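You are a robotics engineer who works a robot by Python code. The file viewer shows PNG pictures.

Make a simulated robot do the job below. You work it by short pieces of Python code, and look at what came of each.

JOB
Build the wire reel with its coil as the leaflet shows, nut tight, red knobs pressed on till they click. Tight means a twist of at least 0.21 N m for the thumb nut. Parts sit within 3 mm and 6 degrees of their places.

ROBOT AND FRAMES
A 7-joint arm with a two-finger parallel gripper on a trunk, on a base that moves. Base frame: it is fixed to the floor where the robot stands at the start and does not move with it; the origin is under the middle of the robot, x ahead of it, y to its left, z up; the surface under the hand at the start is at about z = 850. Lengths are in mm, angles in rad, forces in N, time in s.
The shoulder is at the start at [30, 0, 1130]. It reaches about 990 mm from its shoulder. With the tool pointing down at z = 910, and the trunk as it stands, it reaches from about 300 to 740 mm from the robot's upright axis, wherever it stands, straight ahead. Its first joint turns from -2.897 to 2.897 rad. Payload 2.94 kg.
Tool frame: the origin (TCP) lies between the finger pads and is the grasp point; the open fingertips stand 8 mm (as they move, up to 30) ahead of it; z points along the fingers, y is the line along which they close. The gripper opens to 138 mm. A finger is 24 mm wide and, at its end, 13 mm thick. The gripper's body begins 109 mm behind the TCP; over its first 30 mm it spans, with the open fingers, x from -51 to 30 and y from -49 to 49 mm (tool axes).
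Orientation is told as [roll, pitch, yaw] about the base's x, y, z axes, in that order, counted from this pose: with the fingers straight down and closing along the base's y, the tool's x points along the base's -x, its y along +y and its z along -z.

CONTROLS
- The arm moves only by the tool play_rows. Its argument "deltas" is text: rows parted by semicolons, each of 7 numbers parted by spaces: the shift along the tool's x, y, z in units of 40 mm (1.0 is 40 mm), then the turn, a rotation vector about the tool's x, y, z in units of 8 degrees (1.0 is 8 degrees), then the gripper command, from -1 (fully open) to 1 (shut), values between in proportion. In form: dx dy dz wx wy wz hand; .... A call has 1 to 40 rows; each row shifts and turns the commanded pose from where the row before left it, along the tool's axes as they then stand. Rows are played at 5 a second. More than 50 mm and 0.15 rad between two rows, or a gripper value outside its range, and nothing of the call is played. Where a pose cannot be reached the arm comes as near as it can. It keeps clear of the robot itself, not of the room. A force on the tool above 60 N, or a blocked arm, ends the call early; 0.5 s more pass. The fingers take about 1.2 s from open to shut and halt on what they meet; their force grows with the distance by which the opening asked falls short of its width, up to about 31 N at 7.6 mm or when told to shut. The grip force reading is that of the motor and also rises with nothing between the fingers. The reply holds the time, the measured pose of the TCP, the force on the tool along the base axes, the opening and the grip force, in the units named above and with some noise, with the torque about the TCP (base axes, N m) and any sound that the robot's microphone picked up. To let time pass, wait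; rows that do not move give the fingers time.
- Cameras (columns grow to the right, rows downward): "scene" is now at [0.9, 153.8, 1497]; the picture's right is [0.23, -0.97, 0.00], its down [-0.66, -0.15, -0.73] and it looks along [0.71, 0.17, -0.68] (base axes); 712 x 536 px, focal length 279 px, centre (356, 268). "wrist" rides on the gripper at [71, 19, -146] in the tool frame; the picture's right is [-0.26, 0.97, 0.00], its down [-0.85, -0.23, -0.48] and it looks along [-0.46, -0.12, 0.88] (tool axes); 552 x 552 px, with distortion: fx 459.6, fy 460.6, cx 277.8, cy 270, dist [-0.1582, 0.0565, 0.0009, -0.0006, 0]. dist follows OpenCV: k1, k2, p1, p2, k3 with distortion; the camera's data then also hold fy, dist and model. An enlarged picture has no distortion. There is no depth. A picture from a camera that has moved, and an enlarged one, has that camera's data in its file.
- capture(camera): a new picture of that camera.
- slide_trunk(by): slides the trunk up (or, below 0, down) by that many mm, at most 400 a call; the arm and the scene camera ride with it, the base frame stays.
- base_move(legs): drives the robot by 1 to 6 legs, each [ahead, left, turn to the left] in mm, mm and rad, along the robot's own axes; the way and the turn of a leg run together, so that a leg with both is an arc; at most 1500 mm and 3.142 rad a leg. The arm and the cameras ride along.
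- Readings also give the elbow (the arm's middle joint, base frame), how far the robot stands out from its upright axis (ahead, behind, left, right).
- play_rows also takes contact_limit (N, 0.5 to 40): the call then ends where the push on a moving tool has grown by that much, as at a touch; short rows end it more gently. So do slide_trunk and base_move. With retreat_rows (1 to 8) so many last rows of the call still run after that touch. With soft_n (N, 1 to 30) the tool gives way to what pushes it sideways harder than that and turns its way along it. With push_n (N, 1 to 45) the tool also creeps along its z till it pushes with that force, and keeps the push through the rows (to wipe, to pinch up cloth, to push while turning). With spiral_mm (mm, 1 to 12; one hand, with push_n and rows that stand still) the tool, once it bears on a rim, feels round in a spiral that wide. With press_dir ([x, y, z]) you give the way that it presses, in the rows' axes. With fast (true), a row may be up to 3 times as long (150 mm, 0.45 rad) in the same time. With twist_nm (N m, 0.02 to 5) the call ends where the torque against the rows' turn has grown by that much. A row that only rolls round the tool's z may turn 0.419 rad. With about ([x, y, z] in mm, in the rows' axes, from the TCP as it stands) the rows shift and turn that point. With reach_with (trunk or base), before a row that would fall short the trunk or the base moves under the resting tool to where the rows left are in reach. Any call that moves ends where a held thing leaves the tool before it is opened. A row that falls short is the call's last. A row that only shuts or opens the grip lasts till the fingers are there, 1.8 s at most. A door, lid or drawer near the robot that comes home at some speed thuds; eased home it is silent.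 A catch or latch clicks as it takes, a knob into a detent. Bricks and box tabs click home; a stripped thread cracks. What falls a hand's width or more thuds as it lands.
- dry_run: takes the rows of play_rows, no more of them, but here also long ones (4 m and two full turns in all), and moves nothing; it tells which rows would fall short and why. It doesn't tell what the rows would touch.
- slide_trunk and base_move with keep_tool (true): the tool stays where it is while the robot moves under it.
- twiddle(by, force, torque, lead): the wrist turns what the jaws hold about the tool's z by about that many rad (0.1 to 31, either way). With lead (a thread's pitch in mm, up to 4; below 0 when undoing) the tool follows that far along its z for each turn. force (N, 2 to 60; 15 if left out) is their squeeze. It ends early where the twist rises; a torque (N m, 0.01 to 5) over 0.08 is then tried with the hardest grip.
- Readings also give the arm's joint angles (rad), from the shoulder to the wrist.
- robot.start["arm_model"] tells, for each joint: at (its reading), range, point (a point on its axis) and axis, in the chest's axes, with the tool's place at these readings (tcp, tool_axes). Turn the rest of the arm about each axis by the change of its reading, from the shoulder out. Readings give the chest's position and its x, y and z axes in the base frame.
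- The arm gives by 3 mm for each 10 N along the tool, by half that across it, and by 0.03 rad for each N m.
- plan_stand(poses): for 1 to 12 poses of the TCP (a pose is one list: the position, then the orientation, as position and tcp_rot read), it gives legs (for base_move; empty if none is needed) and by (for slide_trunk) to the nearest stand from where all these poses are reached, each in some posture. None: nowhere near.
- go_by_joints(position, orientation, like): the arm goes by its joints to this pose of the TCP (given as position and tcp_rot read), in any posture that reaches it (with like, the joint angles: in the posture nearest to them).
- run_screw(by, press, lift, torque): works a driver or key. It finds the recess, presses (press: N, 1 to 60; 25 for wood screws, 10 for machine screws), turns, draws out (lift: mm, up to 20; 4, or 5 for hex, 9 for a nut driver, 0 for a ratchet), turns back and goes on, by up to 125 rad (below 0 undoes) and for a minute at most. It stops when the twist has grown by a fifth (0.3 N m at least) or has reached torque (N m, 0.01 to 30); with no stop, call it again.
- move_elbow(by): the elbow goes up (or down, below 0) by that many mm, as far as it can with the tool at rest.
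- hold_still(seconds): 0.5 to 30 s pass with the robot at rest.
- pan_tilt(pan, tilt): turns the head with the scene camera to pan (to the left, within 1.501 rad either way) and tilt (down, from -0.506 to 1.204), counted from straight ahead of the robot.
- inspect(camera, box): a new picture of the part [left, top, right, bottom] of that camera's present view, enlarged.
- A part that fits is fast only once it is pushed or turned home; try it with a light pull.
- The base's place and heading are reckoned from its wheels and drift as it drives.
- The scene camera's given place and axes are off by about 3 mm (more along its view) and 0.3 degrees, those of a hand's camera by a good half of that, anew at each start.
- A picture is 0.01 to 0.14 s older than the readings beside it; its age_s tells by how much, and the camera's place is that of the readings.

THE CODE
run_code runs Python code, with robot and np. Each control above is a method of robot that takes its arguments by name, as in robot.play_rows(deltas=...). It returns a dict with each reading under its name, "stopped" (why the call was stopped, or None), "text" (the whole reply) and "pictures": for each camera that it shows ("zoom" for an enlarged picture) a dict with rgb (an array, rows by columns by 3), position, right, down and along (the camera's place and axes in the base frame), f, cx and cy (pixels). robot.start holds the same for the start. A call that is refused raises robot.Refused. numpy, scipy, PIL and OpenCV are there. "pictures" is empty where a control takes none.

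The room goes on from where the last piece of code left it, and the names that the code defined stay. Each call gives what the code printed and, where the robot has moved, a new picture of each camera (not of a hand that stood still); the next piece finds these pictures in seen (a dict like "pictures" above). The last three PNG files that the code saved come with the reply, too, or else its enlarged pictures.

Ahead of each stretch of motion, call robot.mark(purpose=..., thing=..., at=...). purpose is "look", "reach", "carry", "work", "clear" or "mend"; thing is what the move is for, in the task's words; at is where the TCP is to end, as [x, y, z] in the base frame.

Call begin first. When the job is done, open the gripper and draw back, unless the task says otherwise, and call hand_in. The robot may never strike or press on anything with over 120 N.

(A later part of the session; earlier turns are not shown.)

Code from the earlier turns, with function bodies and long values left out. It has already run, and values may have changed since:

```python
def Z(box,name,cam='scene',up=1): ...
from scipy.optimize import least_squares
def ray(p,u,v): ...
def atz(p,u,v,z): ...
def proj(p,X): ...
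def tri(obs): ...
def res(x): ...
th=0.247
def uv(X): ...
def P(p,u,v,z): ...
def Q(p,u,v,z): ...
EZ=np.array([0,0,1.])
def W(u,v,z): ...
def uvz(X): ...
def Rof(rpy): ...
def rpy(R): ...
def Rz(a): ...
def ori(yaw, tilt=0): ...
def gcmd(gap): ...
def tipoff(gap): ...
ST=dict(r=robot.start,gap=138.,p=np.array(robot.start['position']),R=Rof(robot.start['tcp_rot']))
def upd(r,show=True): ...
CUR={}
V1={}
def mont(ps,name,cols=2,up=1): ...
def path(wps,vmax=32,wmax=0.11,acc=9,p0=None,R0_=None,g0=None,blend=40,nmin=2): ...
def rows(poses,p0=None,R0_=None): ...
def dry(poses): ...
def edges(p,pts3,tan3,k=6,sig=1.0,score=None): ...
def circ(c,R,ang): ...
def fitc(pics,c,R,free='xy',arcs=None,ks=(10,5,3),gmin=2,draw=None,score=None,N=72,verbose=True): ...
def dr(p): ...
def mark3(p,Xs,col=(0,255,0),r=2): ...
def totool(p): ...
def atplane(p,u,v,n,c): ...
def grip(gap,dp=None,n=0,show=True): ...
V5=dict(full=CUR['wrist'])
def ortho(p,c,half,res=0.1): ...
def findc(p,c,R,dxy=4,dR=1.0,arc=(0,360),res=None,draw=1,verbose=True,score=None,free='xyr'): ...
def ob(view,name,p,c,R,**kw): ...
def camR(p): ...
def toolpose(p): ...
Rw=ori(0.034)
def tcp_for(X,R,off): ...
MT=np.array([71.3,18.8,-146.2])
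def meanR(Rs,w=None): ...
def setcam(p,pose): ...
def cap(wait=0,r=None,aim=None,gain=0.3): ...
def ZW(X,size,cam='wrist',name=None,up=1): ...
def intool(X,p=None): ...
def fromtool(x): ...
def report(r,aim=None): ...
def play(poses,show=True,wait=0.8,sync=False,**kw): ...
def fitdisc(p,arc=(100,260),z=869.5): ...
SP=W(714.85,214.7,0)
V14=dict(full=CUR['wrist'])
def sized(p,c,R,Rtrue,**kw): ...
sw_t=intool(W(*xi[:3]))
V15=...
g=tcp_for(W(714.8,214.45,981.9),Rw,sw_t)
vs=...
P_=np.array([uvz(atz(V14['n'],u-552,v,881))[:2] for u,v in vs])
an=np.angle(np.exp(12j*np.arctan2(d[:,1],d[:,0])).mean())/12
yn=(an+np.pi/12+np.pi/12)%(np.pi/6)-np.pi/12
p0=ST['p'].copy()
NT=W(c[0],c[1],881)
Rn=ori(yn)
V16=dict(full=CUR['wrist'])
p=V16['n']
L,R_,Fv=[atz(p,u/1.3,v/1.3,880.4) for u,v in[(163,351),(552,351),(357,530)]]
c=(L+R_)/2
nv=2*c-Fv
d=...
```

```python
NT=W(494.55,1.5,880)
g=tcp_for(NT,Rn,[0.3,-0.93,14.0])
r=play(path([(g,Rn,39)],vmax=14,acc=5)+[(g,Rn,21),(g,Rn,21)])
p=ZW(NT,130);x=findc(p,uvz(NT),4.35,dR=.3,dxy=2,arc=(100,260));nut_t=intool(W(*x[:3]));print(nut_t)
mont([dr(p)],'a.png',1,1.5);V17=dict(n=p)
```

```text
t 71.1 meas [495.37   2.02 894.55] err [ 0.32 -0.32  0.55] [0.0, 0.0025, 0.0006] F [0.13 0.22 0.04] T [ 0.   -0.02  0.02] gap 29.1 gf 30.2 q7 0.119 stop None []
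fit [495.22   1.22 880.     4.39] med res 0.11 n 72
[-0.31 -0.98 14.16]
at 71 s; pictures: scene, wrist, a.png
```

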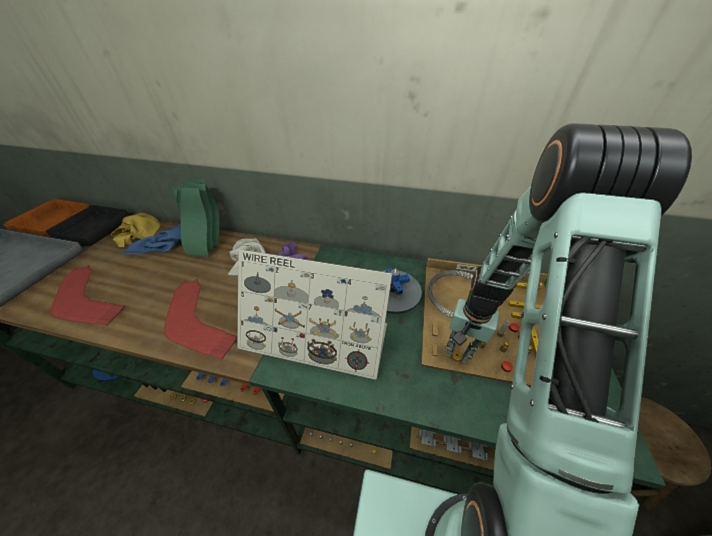

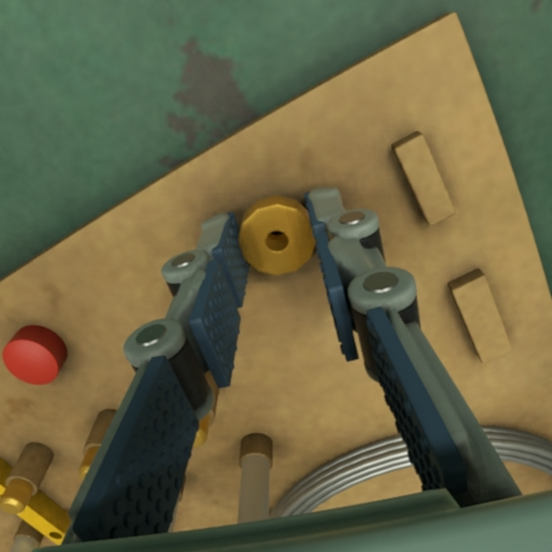

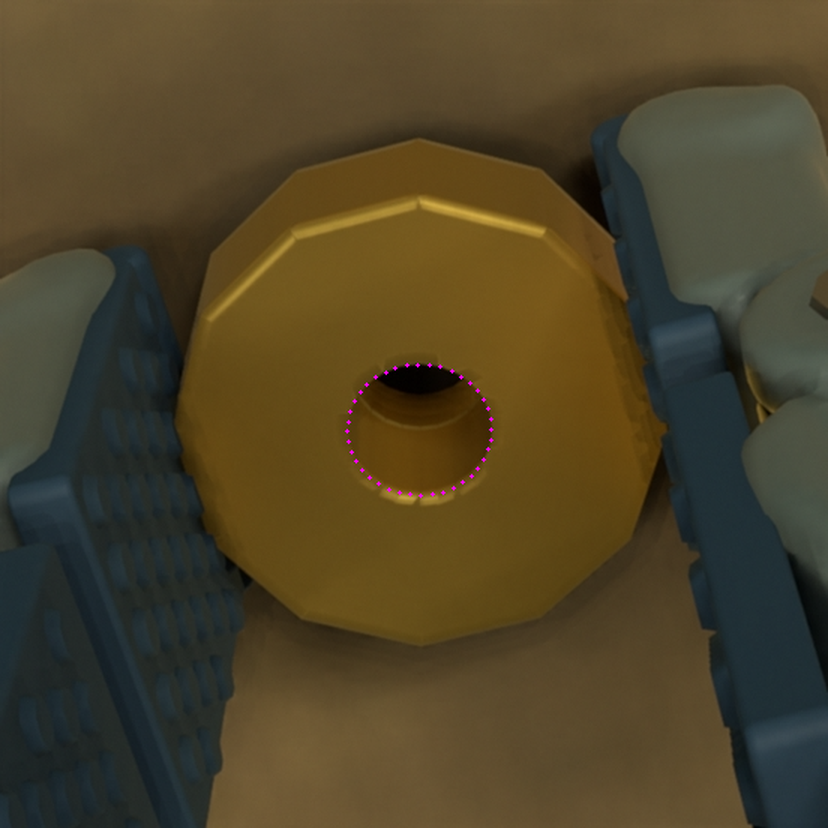

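```python
pt=totool(p)
for z in(13,14,15,16):
    A,B,L=[atz(pt,u/1.5,v/1.5,z) for u,v in[(419,197),(420,645),(176,422)]];c=(A+B)/2;print(z,c,np.linalg.norm(A-B)/2,np.linalg.norm(L-c))
nut_t=np.array([-0.3,-0.98,14.2]);nb_t=nut_t+[0,0,15.5]
robot.mark(purpose='carry',thing='thumb nut',at=(SP+EZ*1000).tolist())
SP=W(714.8,214.5,0)
Rn2=ori(2.55);p0=ST['p'].copy();g=tcp_for(SP+EZ*977,Rn2,nb_t)
ps_=path([(p0+W(0,0,55),ori(0.0),21),(W(610,85,1005),ori(1.3),None),(g+W(-12,-10,16),ori(2.4),None),(g,Rn2,None)],vmax=28,wmax=0.14,acc=7,blend=25)
dry(ps_)
r=play(ps_)
V18=dict(full=CUR['wrist']);V18['w']=ZW(fromtool(nut_t+[5,0,12]),170);V18['disc']=ZW(SP+EZ*869,370)
cd=fitdisc(V18['disc'],arc=(250,400));x=findc(V18['w'],uvz(fromtool(nut_t)),4.35,dR=.2,dxy=1.5,arc=(250,400));print(intool(W(*x[:3])),uvz(fromtool(nb_t)))
mont([dr(V18['w']),ZW(SP+EZ*970,50,'scene')],'b.png',2,1.3)
```

```text
13 [ 0.2 -0.8 13. ] 14.87182130383418 14.710769347603524
14 [-0.25 -0.93 14.  ] 14.965237266797962 14.803173677676407
15 [-0.69 -1.05 15.  ] 15.05865322976174 14.895578007749293
16 [-1.14 -1.17 16.  ] 15.152069192725518 14.987982337822176
24 every row is in reach
t 76.4 meas [ 714.67  212.83 1006.02] err [ 0.17 -0.69 -0.68] [-0.0033, -0.003, 0.0021] F [ 0.19 -0.46 -0.3 ] T [ 0.    0.02 -0.02] gap 29.1 gf 30.5 q7 -2.058 stop None []
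disc [716.65 216.34 869.5  100.12] scaled [716.69 216.29 869.74]
fit [714.97 214.22 992.3    4.33] med res 0.14 n 59
[-0.17 -0.99 14.2 ] [714.88 214.26 976.8 ]
at 76 s; pictures: scene, wrist, b.png
```

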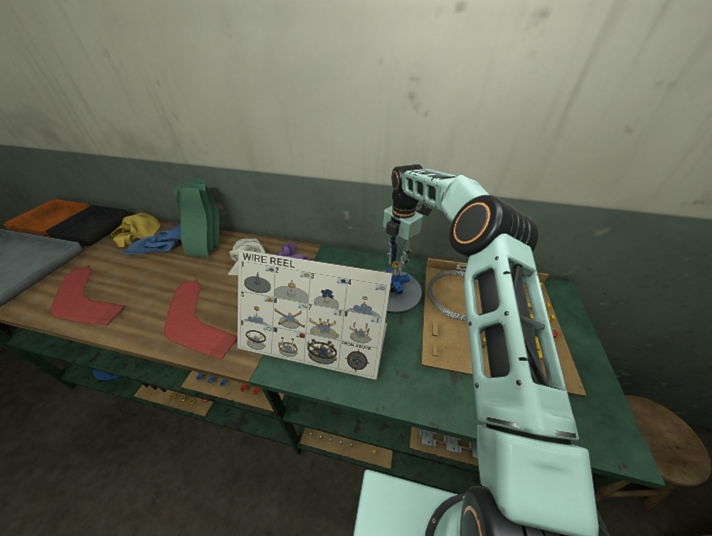

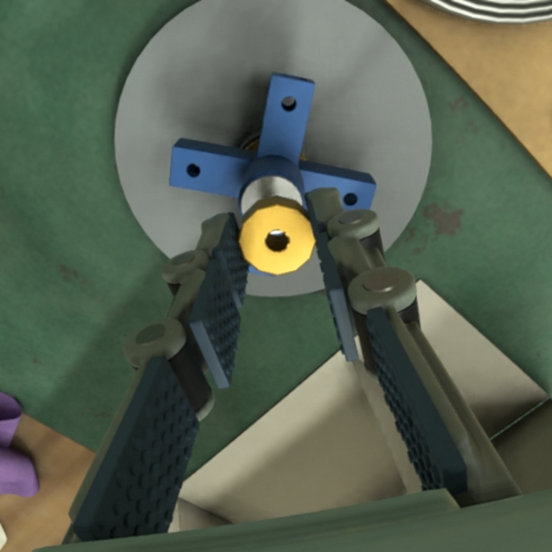

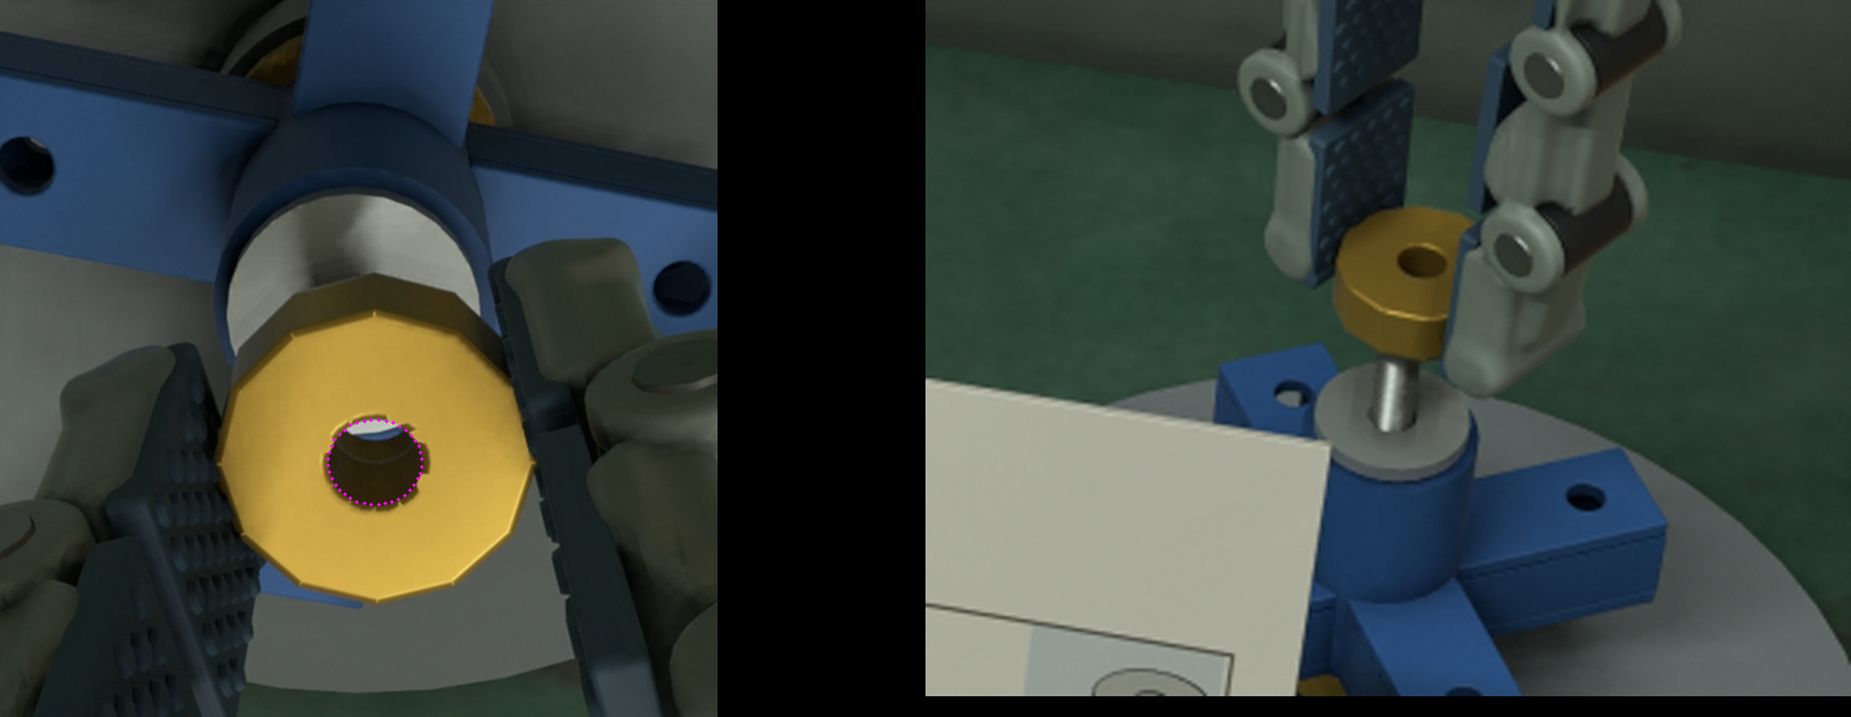

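```python
x1=findc(V18['w'],(716.5,216,953.3),14,dR=.1,dxy=1.5,arc=(240,390),free='xy')
x2=findc(V18['w'],(716.5,216,950),16,dR=.1,dxy=1.5,arc=(240,390),free='xy')
V18['h']=ZW(SP+EZ*921,260)
def hubholes(p,yaw,c=None,z=921.5,which=(0,1,2,3),dxy=3):
    c=uvz(SP) if c is None else c;out={}
    for k in which:
        a=yaw+k*np.pi/2;out[k]=findc(p,(c[0]+42*np.cos(a),c[1]+42*np.sin(a),z),3.6,dR=.15,dxy=dxy,verbose=False)
    A=[];b=[]
    for k,x in out.items():
        cs,sn=np.cos(k*np.pi/2),np.sin(k*np.pi/2);A+=[[1,0,cs,-sn],[0,1,sn,cs]];b+=[x[0],x[1]]
    s,*_=np.linalg.lstsq(np.array(A),np.array(b),rcond=None);rr=np.hypot(s[2],s[3]);res=np.array(A)@s-b
    C=p['position']+(W(s[0],s[1],z)-p['position'])*42/rr
    print('hub c',s[:2],'R %.2f yaw %.4f'%(rr,np.arctan2(s[3],s[2])),'res %.2f'%np.abs(res).max(),'scaled',uvz(C));return W(s[0],s[1],z),np.arctan2(s[3],s[2]),C
hubholes(V18['h'],0.524,(716.5,216),which=(0,2,3))
print('leaf foot',uvz(atz(V18['full'],420,281,857)),uvz(atz(V18['full'],182,485,857)))
mont([dr(V18['w']),dr(V18['h'])],'a.png',2)
```

```text
fit [716.73 215.94 953.3   13.9 ] med res 0.27 n 72
fit [716.57 215.8  950.    15.9 ] med res 0.16 n 70
hub c [716.5  215.86] R 42.00 yaw 0.5250 res 0.06 scaled [716.5  215.86 921.5 ]
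leaf foot [571.48 215.54 857.  ] [568.13 533.2  857.  ]
at 76 s; pictures: a.png
```

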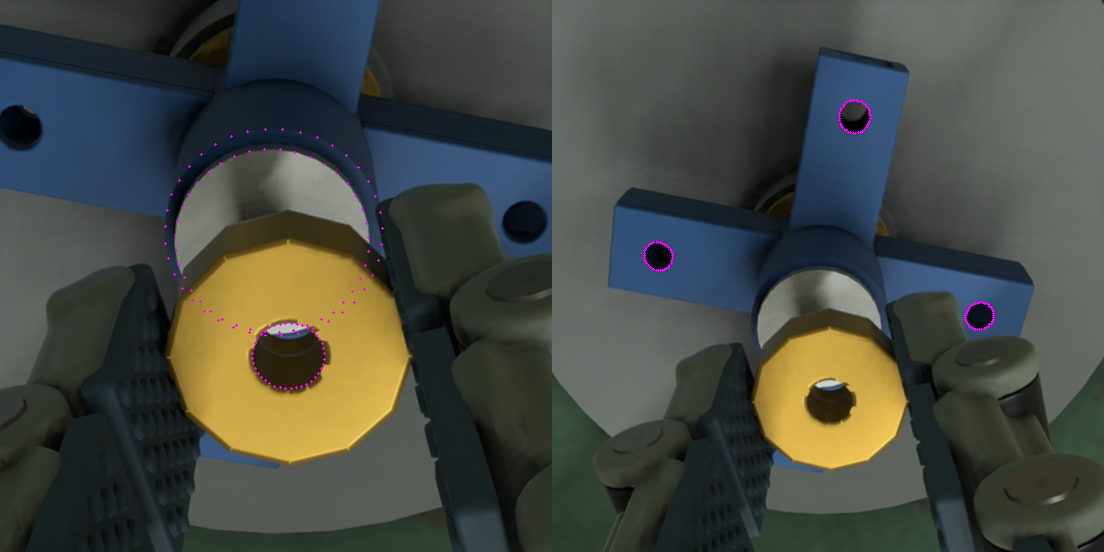

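```python
g=ST['p']+W(1.57,1.6,0);R_=Rn2
r=play([(g-EZ*z,R_,21) for z in(0.8,2,3.5,5,6.5,8,9.5,11,12.5,14)],contact_limit=4)
print('nut bottom',uvz(fromtool(nb_t)))
p=ZW(fromtool(nut_t+[5,0,12]),170);x=findc(p,uvz(fromtool(nut_t)),4.35,dR=.2,dxy=1.5,arc=(250,400));print(intool(W(*x[:3])))
hubholes(ZW(SP+EZ*921,270),0.524,(716.5,216),which=(0,2,3))
mont([dr(p),ZW(SP+EZ*970,50,'scene')],'b.png',2,1.3)
```

```text
t 78.7 meas [715.7  214.73 992.33] err [-0.43 -0.19 -0.16] [-0.0035, -0.0037, 0.0024] F [ 0.44  0.1  -0.4 ] T [ 0.04 -0.    0.02] gap 29.1 gf 30.5 q7 -2.056 stop None []
nut bottom [716.32 215.81 962.75]
fit [717.15 215.19 978.25   3.88] med res 0.51 n 67
[ 0.75 -0.93 14.2 ]
hub c [716.61 215.82] R 42.04 yaw 0.5258 res 0.08 scaled [716.65 215.77 921.68]
at 79 s; pictures: scene, wrist, b.png
```

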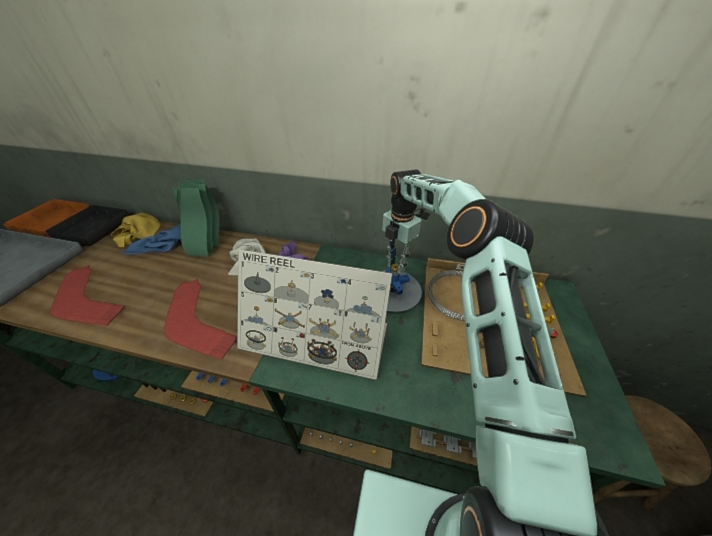

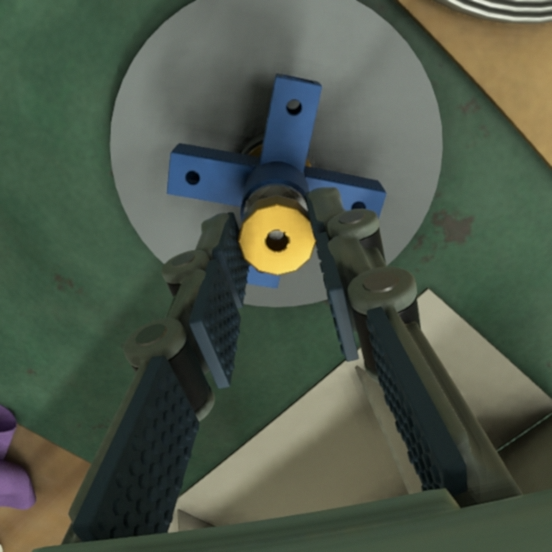

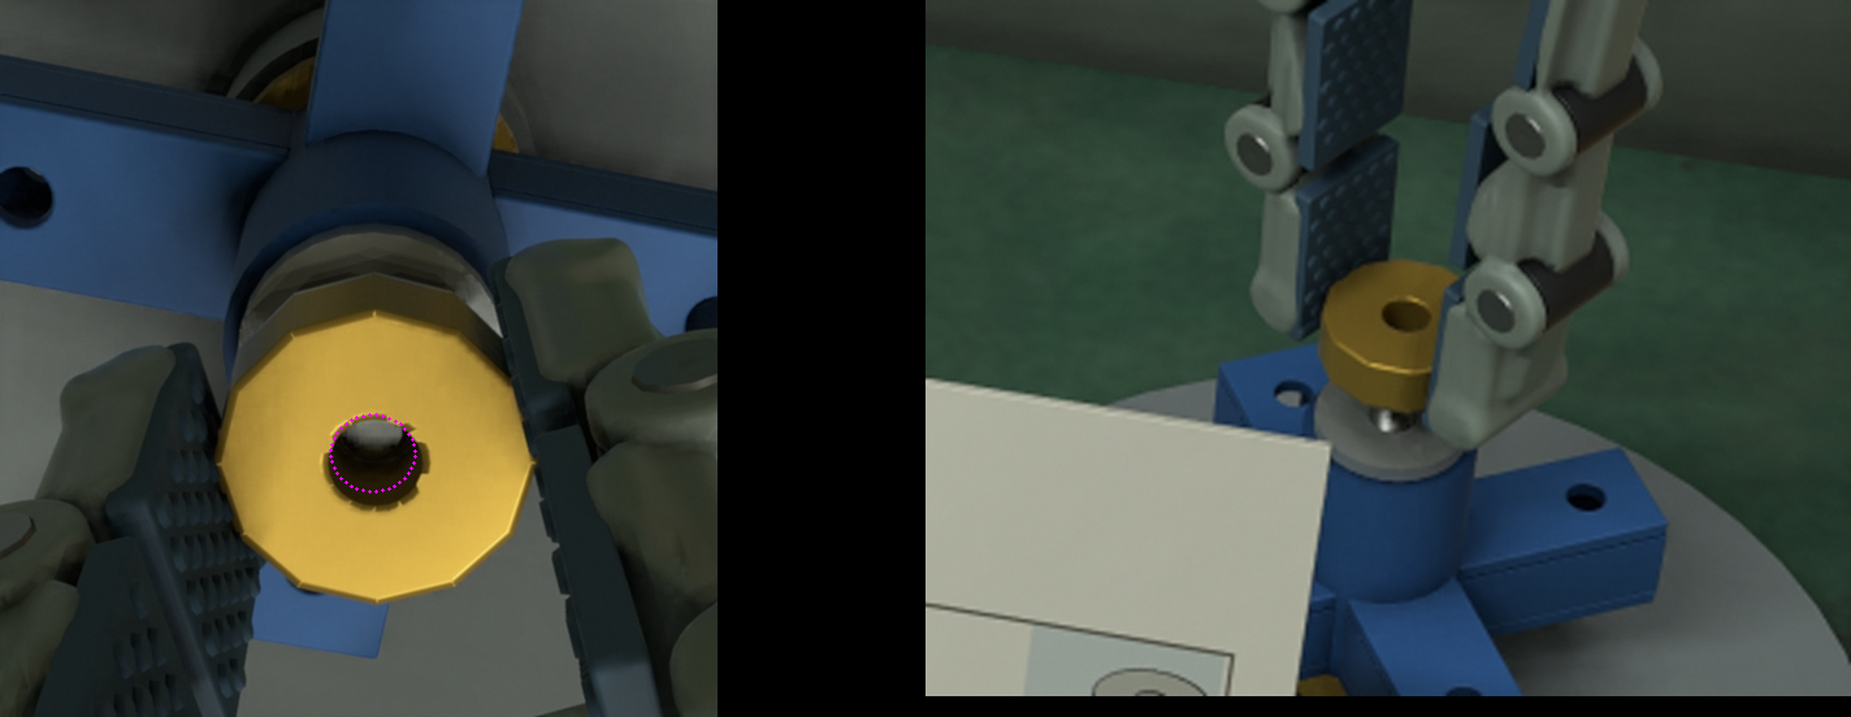

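```python
g=ST['p']+W(0.15,0,0)
r=play([(g-EZ*z,R_,21) for z in np.arange(1,13.1,1.0)],contact_limit=4)
print('nut bottom',uvz(fromtool(nb_t)))
hubholes(ZW(SP+EZ*921,290),0.524,(716.5,216),which=(0,2))
mont([ZW(fromtool(nut_t+[5,0,12]),170),ZW(SP+EZ*970,50,'scene')],'b.png',2,1.3)
```

```text
t 81.0 meas [715.54 215.24 986.93] err [-0.6   0.38  7.49] [-0.0038, 0.0034, -0.001] F [-0.41  0.83  0.  ] T [ 0.06 -0.02 -0.13] gap 28.3 gf 29.1 q7 -2.058 stop stopped in row 9: the force on the tool changed by as much as was asked; the commanded pose now lies on the row's line, as far along as the tool got ["stopped in row 9: the force on the tool changed by as much as was asked; the commanded pose now lies on the row's line, as far along as the tool got"]
nut bottom [715.74 216.1  957.23]
hub c [716.57 215.29] R 41.87 yaw 0.5276 res 0.00 scaled [716.43 215.45 920.86]
at 81 s; pictures: scene, wrist, b.png
```

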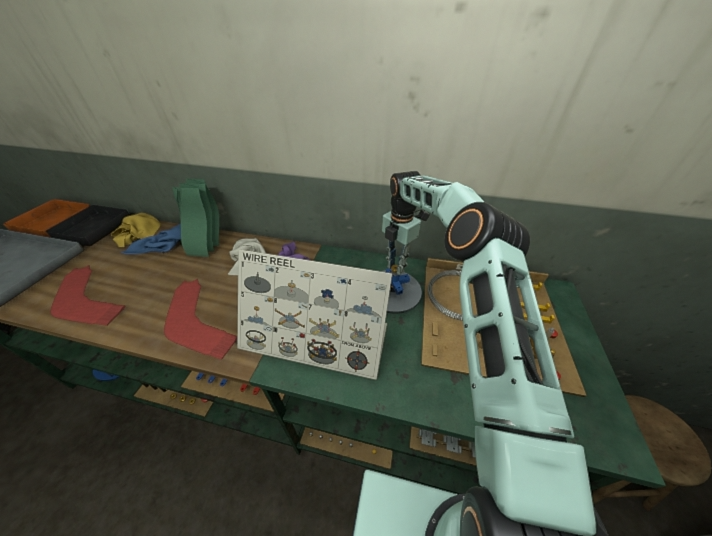

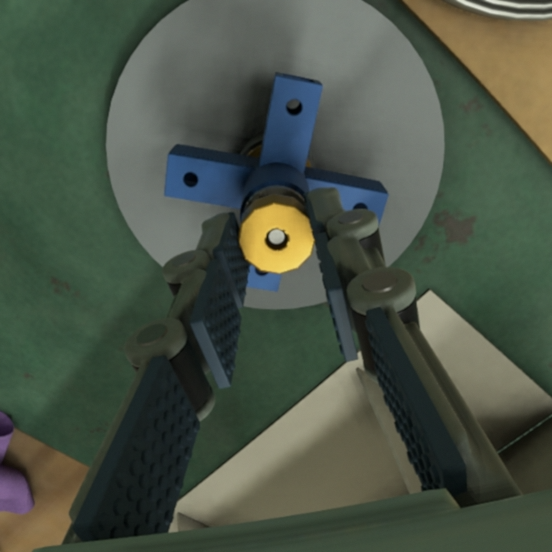

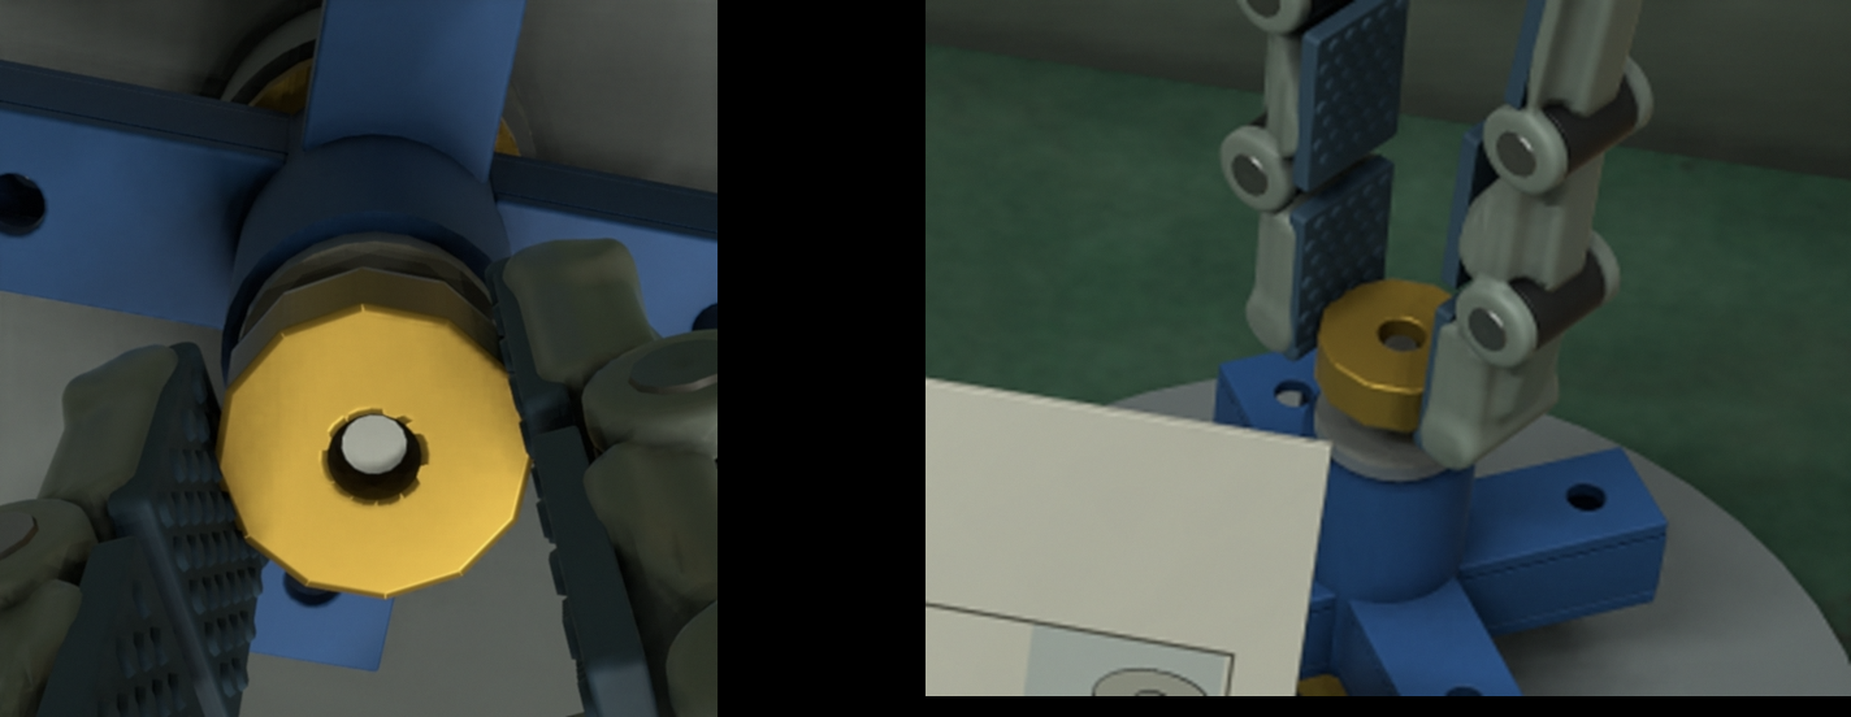

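```python
robot.mark(purpose='work',thing='thumb nut',at=(ST['p']-EZ*4.5).tolist())
p0=ST['p'].copy();R1=ST['R'].copy()
angs=np.cumsum([0.12,0.25]+[0.38]*11+[0.2,0.1])
r=play([(p0-EZ*(0.5+a*1.25/2/np.pi),R1@Rz(a),21) for a in angs],twist_nm=0.3,sync=True)
print(r['text'])
p=ZW(fromtool(nut_t+[5,0,12]),170)
mont([p,ZW(SP+EZ*970,50,'scene')],'b.png',2,1.3)
```

```text
t 84.5 meas [715.59 215.41 986.03] err [0.05 0.17 0.56] [0.0028, 0.0006, -0.001] F [-0.22 -0.05 -0.4 ] T [ 0.    0.04 -0.01] gap 28.2 gf 27.6 q7 2.478 stop None []
clock: 84.5
position: [640.6, 384.4, 986.3]
tcp_rot: [-0.002, -0.004, -2.055]
contact_force: [-0.2, -0.1, -0.4]
torque: [-0.01, 0.04, -0.01]
finger_gap: 28.2
grasp_force: 27.6
joint angles: [-0.375, 1.145, -0.276, 0.806, 0.267, 1.222, 2.478]
elbow: [334.3, 239.3, 1351.6]
joints allow a turn about the tool's z of: [0.524, -5.934]
trunk travel left (down, up): [-450.0, 4.0]
robot x, y, heading: [27.6, 35.7, 0.254]
stands out: [771.0, 283.0, 283.0, 283.0]
chest position: [26.3, 34.3, 1228.5]
chest axes: [[0.9667, 0.2559, 0.0], [-0.2559, 0.9667, -0.0001], [0.0, 0.0001, 1.0]]
head pan, tilt: [0.229, 0.747]
at 84 s; pictures: scene, wrist, b.png
```

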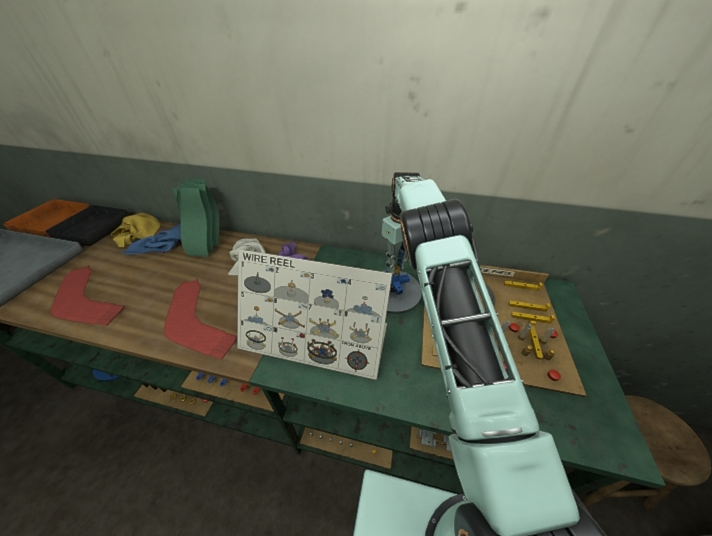

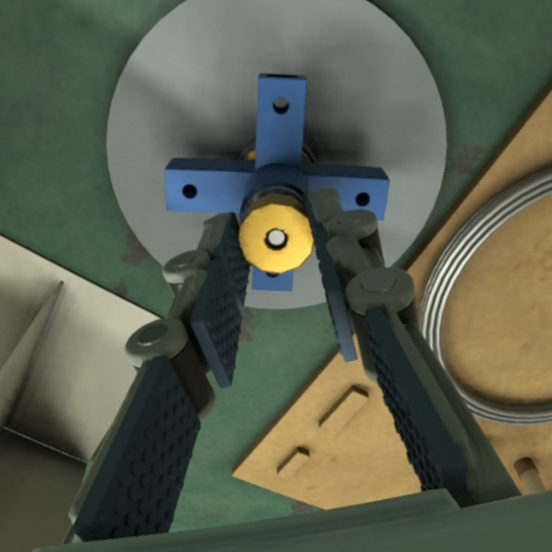

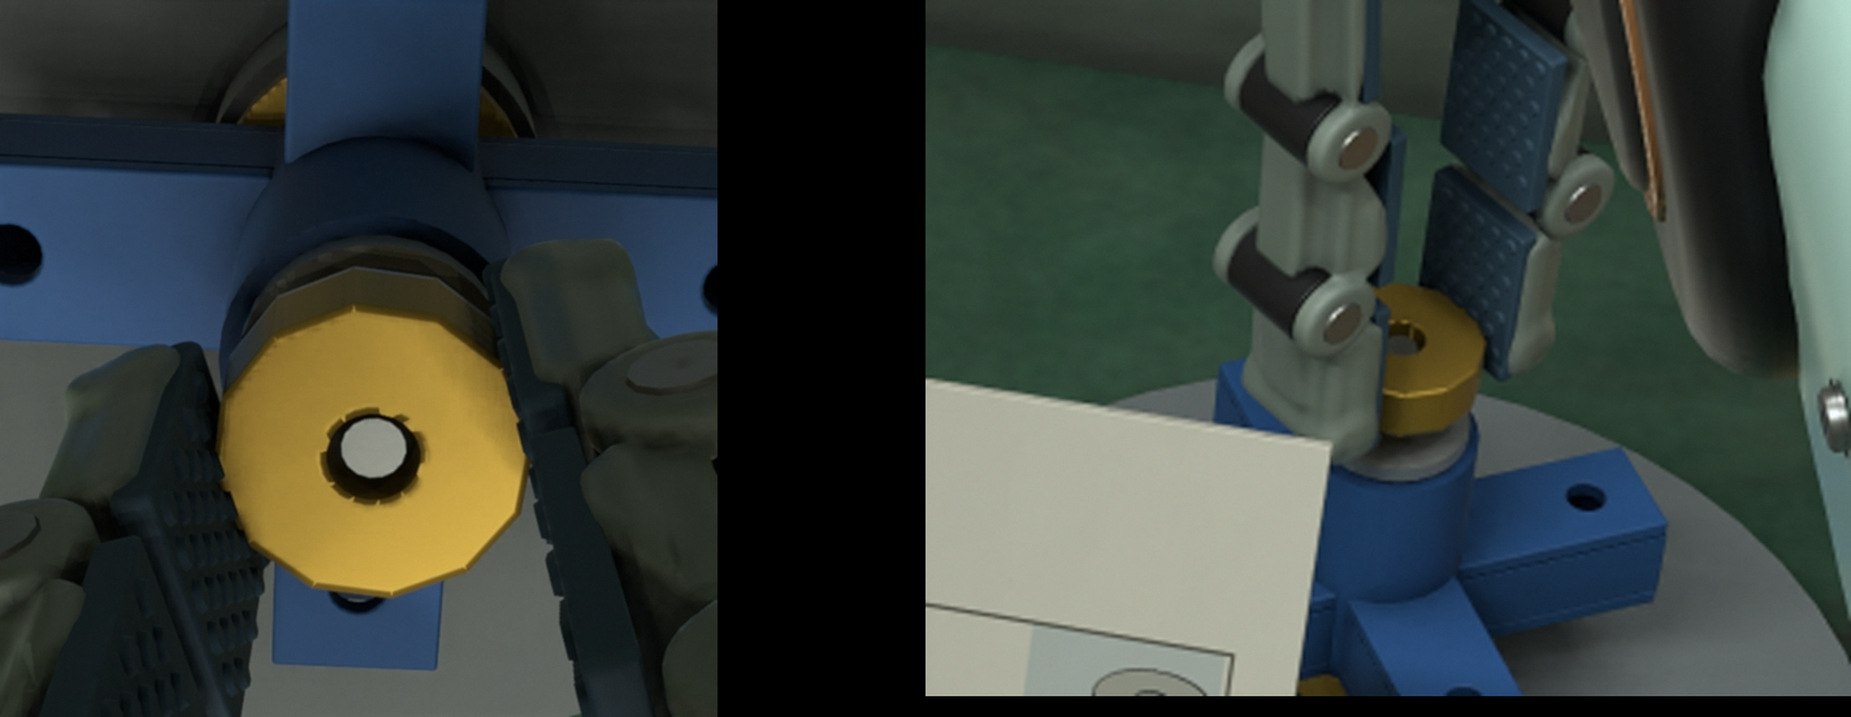

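```python
r=robot.twiddle(by=31,force=20,torque=0.3,lead=1.25);ST['r']=r;cap(0.8,r,None);ST['gap']=r['finger_gap'];report(r);print(r['text'])
p=ZW(fromtool(nut_t+[5,0,12]),170)
mont([p,ZW(SP+EZ*960,50,'scene')],'b.png',2,1.3)
```

```text
t 147.8 meas [714.19 215.12 982.41]  F [ 0.09 -0.02  0.15] T [-0.03  0.04 -0.02] gap 41.9 gf 0.0 q7 2.78 stop None ['fingers rolled: 19.199', 'strokes: 7']
clock: 147.8
position: [639.4, 383.4, 983.2]
tcp_rot: [-0.011, 0.003, -2.413]
contact_force: [-0.2, -0.3, -0.2]
mean force: [0.09, 0.0, 0.15]
torque: [-0.04, 0.03, -0.02]
finger_gap: 41.9
grasp_force: 0.0
joint angles: [-0.419, 1.154, -0.398, 0.829, 0.401, 1.216, 2.78]
elbow: [328.1, 247.8, 1346.7]
trunk travel left (down, up): [-450.0, 4.0]
robot x, y, heading: [27.6, 35.7, 0.254]
stands out: [778.0, 283.0, 283.0, 283.0]
chest position: [26.3, 34.2, 1228.5]
chest axes: [[0.9667, 0.2559, 0.0], [-0.2559, 0.9667, 0.0], [0.0, 0.0, 1.0]]
head pan, tilt: [0.229, 0.747]
fingers rolled: 19.199
strokes: 7
at 148 s; pictures: scene, wrist, b.png
```

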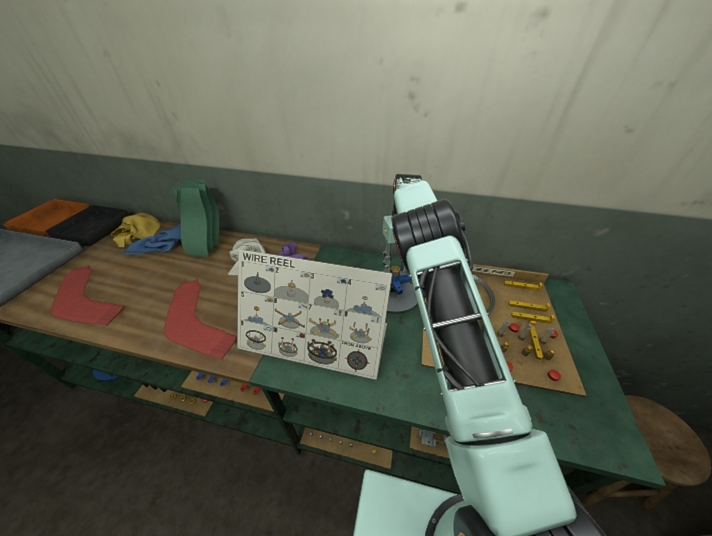

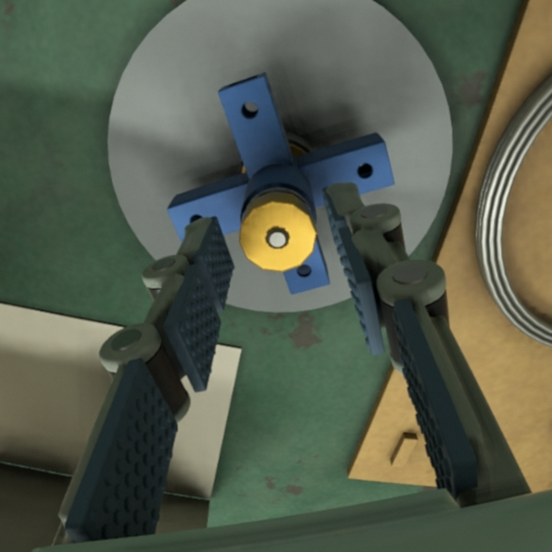

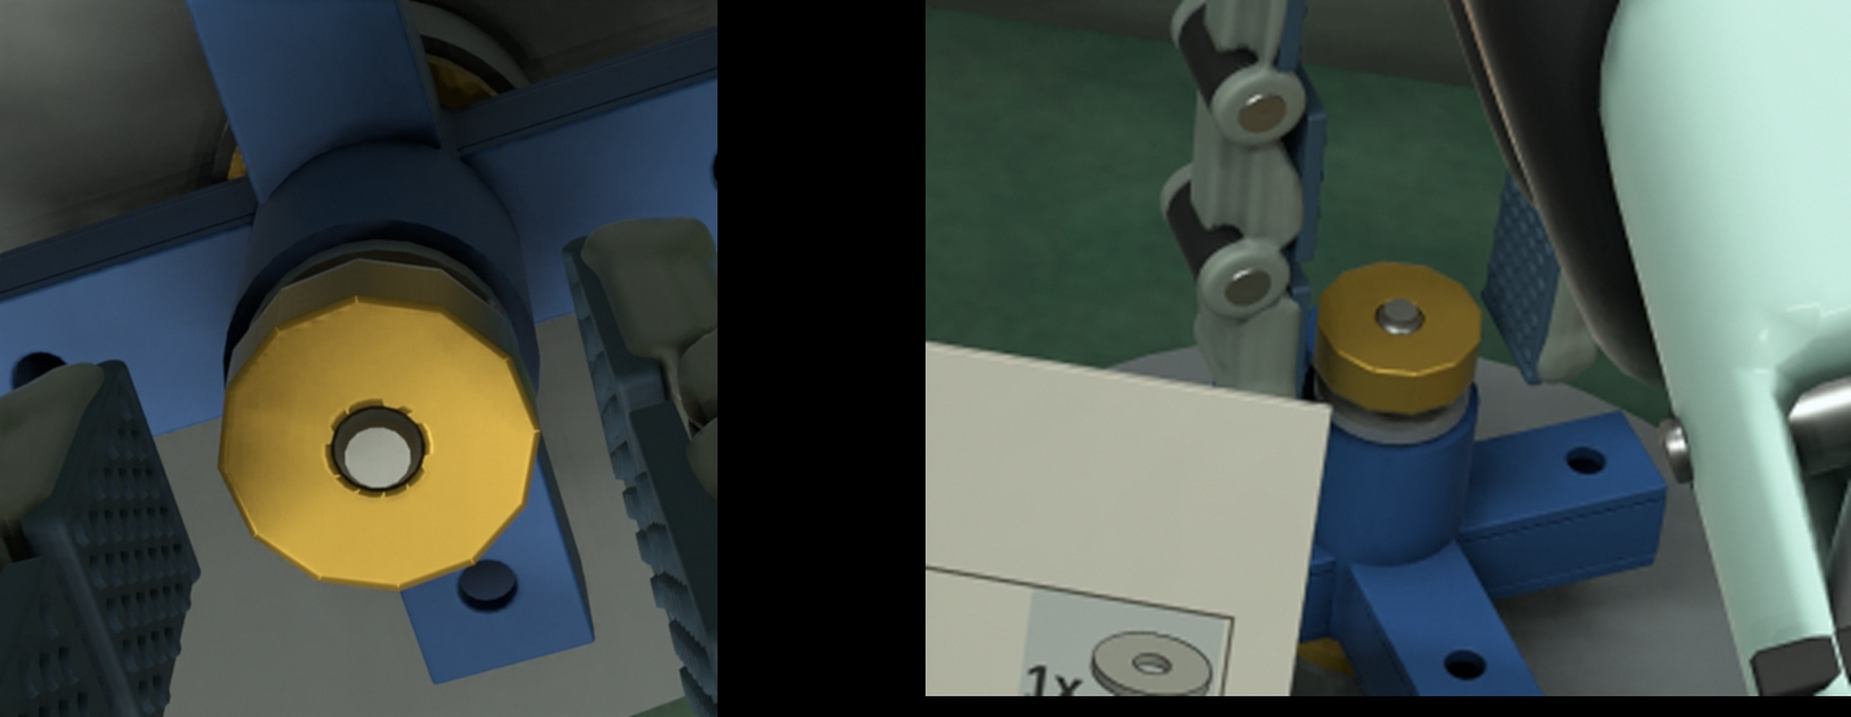

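```python
r=robot.twiddle(by=12,force=20,torque=0.3,lead=1.25);ST['r']=r;cap(0.8,r,None);ST['gap']=r['finger_gap'];report(r);print(r['text'])
p=ZW(fromtool(nut_t+[5,0,12]),170)
mont([p,ZW(SP+EZ*960,50,'scene')],'b.png',2,1.3)
```

```text
t 169.2 meas [715.86 215.62 981.42]  F [ 0.07  0.22 -0.16] T [-0.03  0.01  0.01] gap 41.9 gf 0.0 q7 0.586 stop the twist at the wrist rose to the torque asked for ['fingers rolled: 1.745', 'strokes: 3', 'stopped: the twist at the wrist rose to the torque asked for']
clock: 169.2
position: [641.1, 384.4, 981.4]
tcp_rot: [0.014, -0.003, -0.068]
contact_force: [0.4, 0.0, -0.8]
mean force: [0.01, 0.23, -0.16]
torque: [-0.03, 0.0, 0.01]
finger_gap: 41.9
grasp_force: 0.0
joint angles: [-0.269, 1.119, -0.007, 0.845, 0.017, 1.168, 0.586]
elbow: [347.5, 212.6, 1355.6]
trunk travel left (down, up): [-450.0, 4.0]
robot x, y, heading: [27.6, 35.7, 0.254]
stands out: [736.0, 283.0, 283.0, 283.0]
chest position: [26.3, 34.2, 1228.5]
chest axes: [[0.9667, 0.2559, 0.0], [-0.2559, 0.9667, 0.0], [0.0, 0.0, 1.0]]
head pan, tilt: [0.229, 0.747]
fingers rolled: 1.745
strokes: 3
stopped: the twist at the wrist rose to the torque asked for
at 169 s; pictures: scene, wrist, b.png
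```

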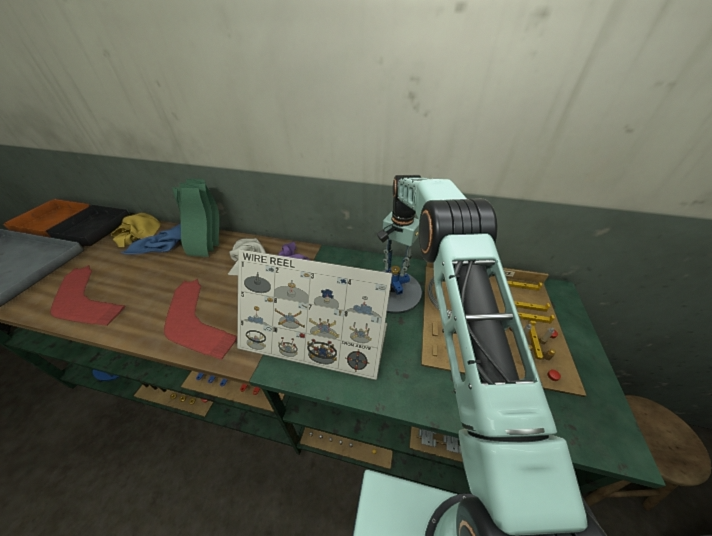

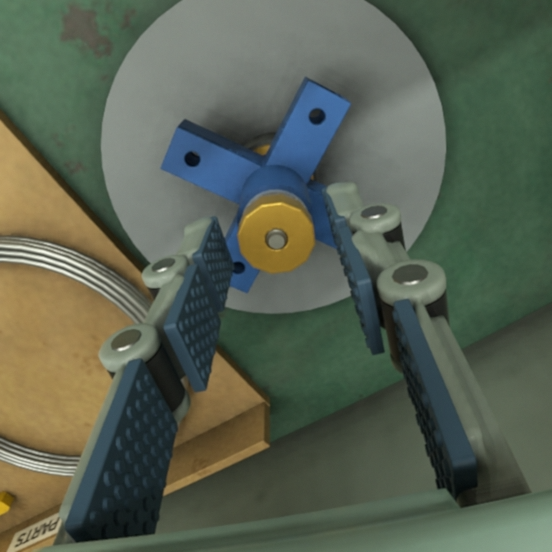

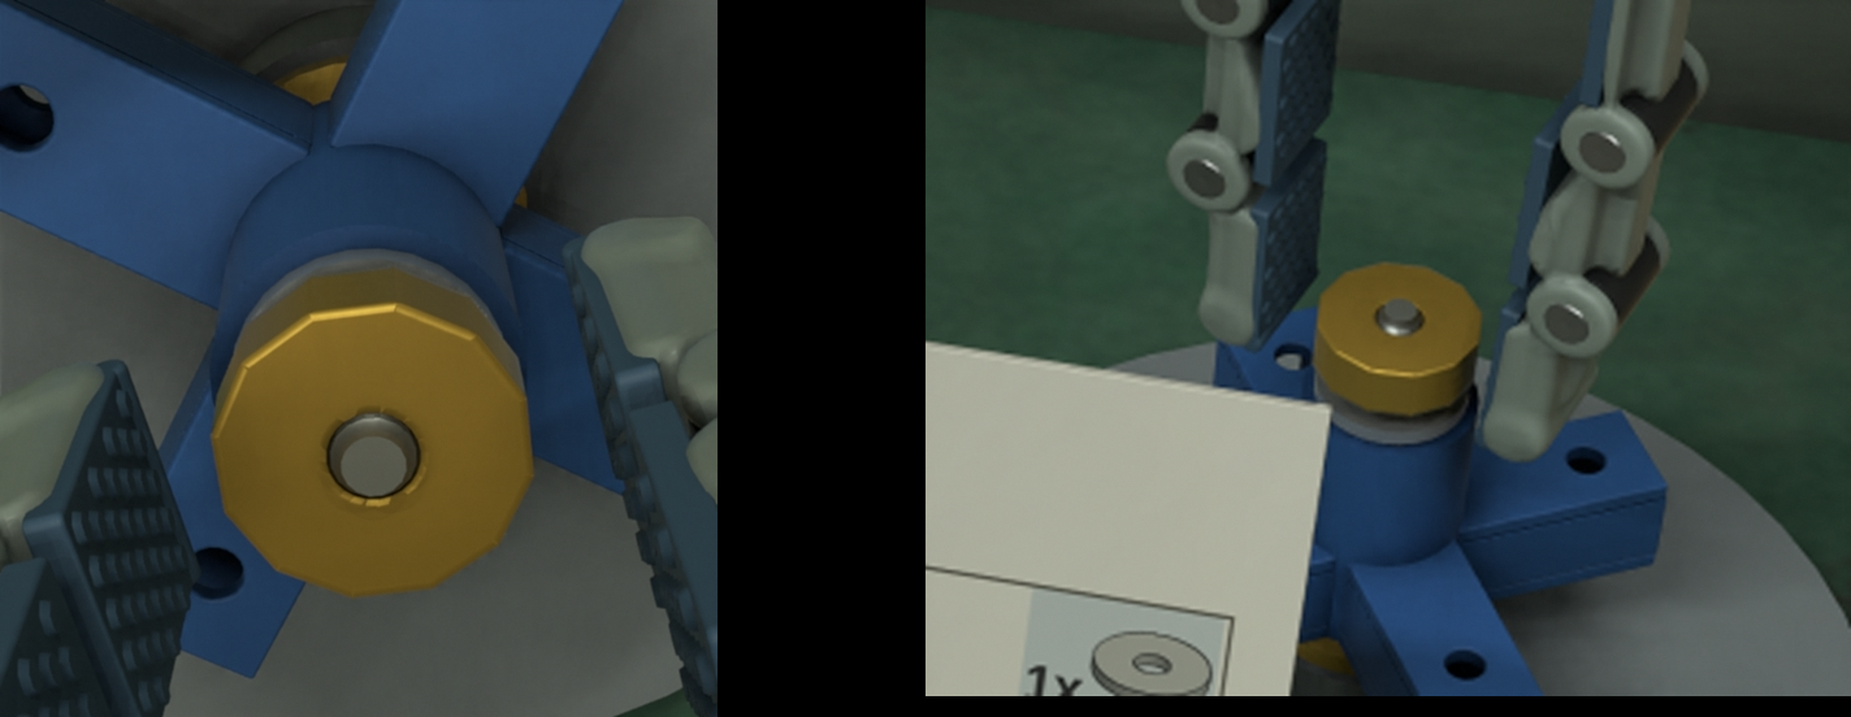

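```python
pt=totool(p)
vs=[(311,311),(396,304),(474,337),(524,399),(533,479),(433,591),(351,598),(274,564),(213,434),(245,366)]
Pv=np.array([atz(pt,u/1.3,v/1.3,12.5)[:2] for u,v in vs])
s=least_squares(lambda x:np.linalg.norm(Pv-x[:2],axis=1)-x[2],[0,0,15]);print(s.x)
d=Pv-s.x[:2];an=np.angle(np.exp(12j*np.arctan2(d[:,1],d[:,0])).mean())/12
dturn=(an+np.pi/12+np.pi/12)%(np.pi/6)-np.pi/12;print('vertex angle',an,'turn about tool z',dturn)
k=15/s.x[2];cn=MT+(np.array([*s.x[:2],12.5])-MT)*k;print(cn)
Xn=fromtool(cn);yaw0=rpy(ST['R'])[2]-th;Rk=ori(yaw0-dturn)
g=tcp_for(Xn,Rk,[0.45,-0.95,13.0]);print(uvz(g),uvz(ST['p']),yaw0)
robot.mark(purpose='work',thing='thumb nut',at=g.tolist())
r=play(path([(g,Rk,36)],vmax=10,wmax=0.1,acc=4)+[(g,Rk,0),(g,Rk,0)])
p=ZW(Xn,150);mont([p],'a.png',1,1.3)
```

```text
[ 1.12 -0.66 14.83]
vertex angle -0.11457831664221567 turn about tool z 0.14722107115693372
[ 0.31 -0.88 14.32]
[716.22 215.7  980.09] [715.86 215.62 981.42] -0.31542191141571385
t 171.1 meas [715.66 215.03 980.32] err [-0.56 -0.67  0.24] [0.0005, -0.0012, 0.0003] F [-0.73 -0.57 -0.24] T [-0.    0.03  0.01] gap 28.9 gf 31.3 q7 0.73 stop None []
at 171 s; pictures: scene, wrist, a.png
```

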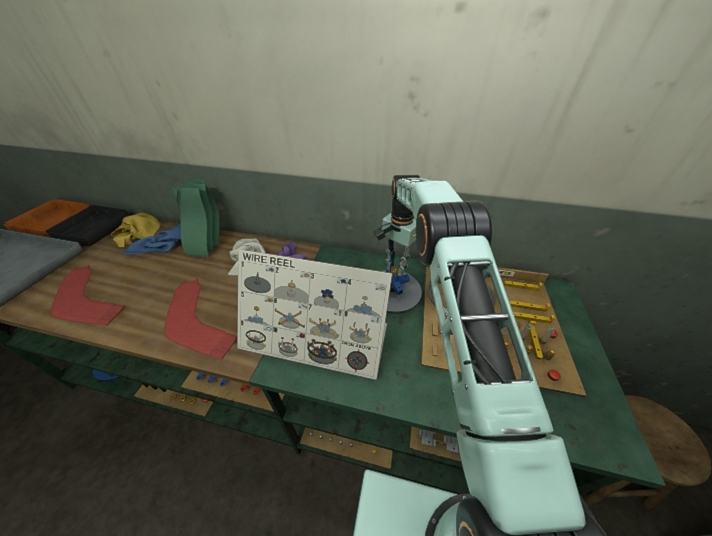

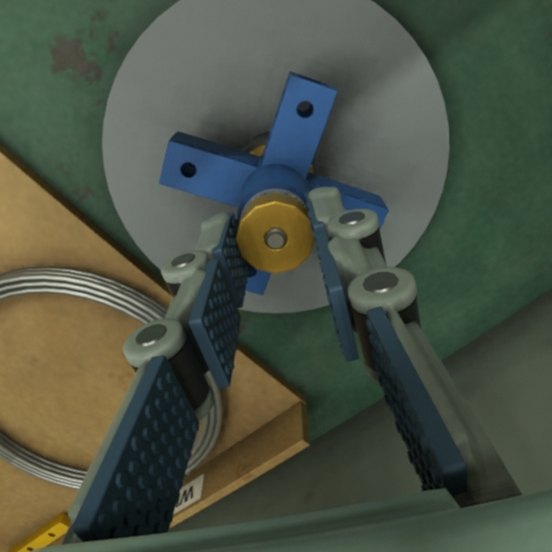

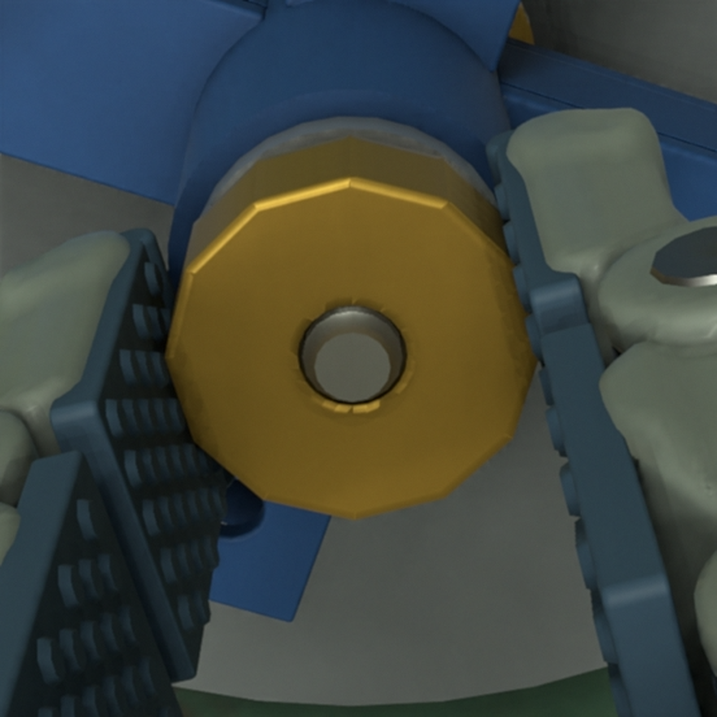

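```python
tot=0
for i in range(8):
    st=0.025
    r=play([(ST['p'],ST['R']@Rz(st),0),(ST['p'],ST['R']@Rz(st),0)],show=False,wait=0)
    ST['p']=g.copy();tot+=st;ST['R']=Rk@Rz(tot)
    print(round(tot,3),r['torque'],r['contact_force'],r['finger_gap'],r['stopped'],[l for l in r['text'].split('\n') if 'sound' in l or 'heard' in l])
    if abs(r['torque'][2])>0.255: break
p=ZW(Xn,150);mont([p],'a.png',1,1.3)
```

```text
0.025 [-0.08, -0.01, 0.53] [0.5, -0.2, 0.3] 29.2 None []
at 172 s; pictures: scene, wrist, a.png
```

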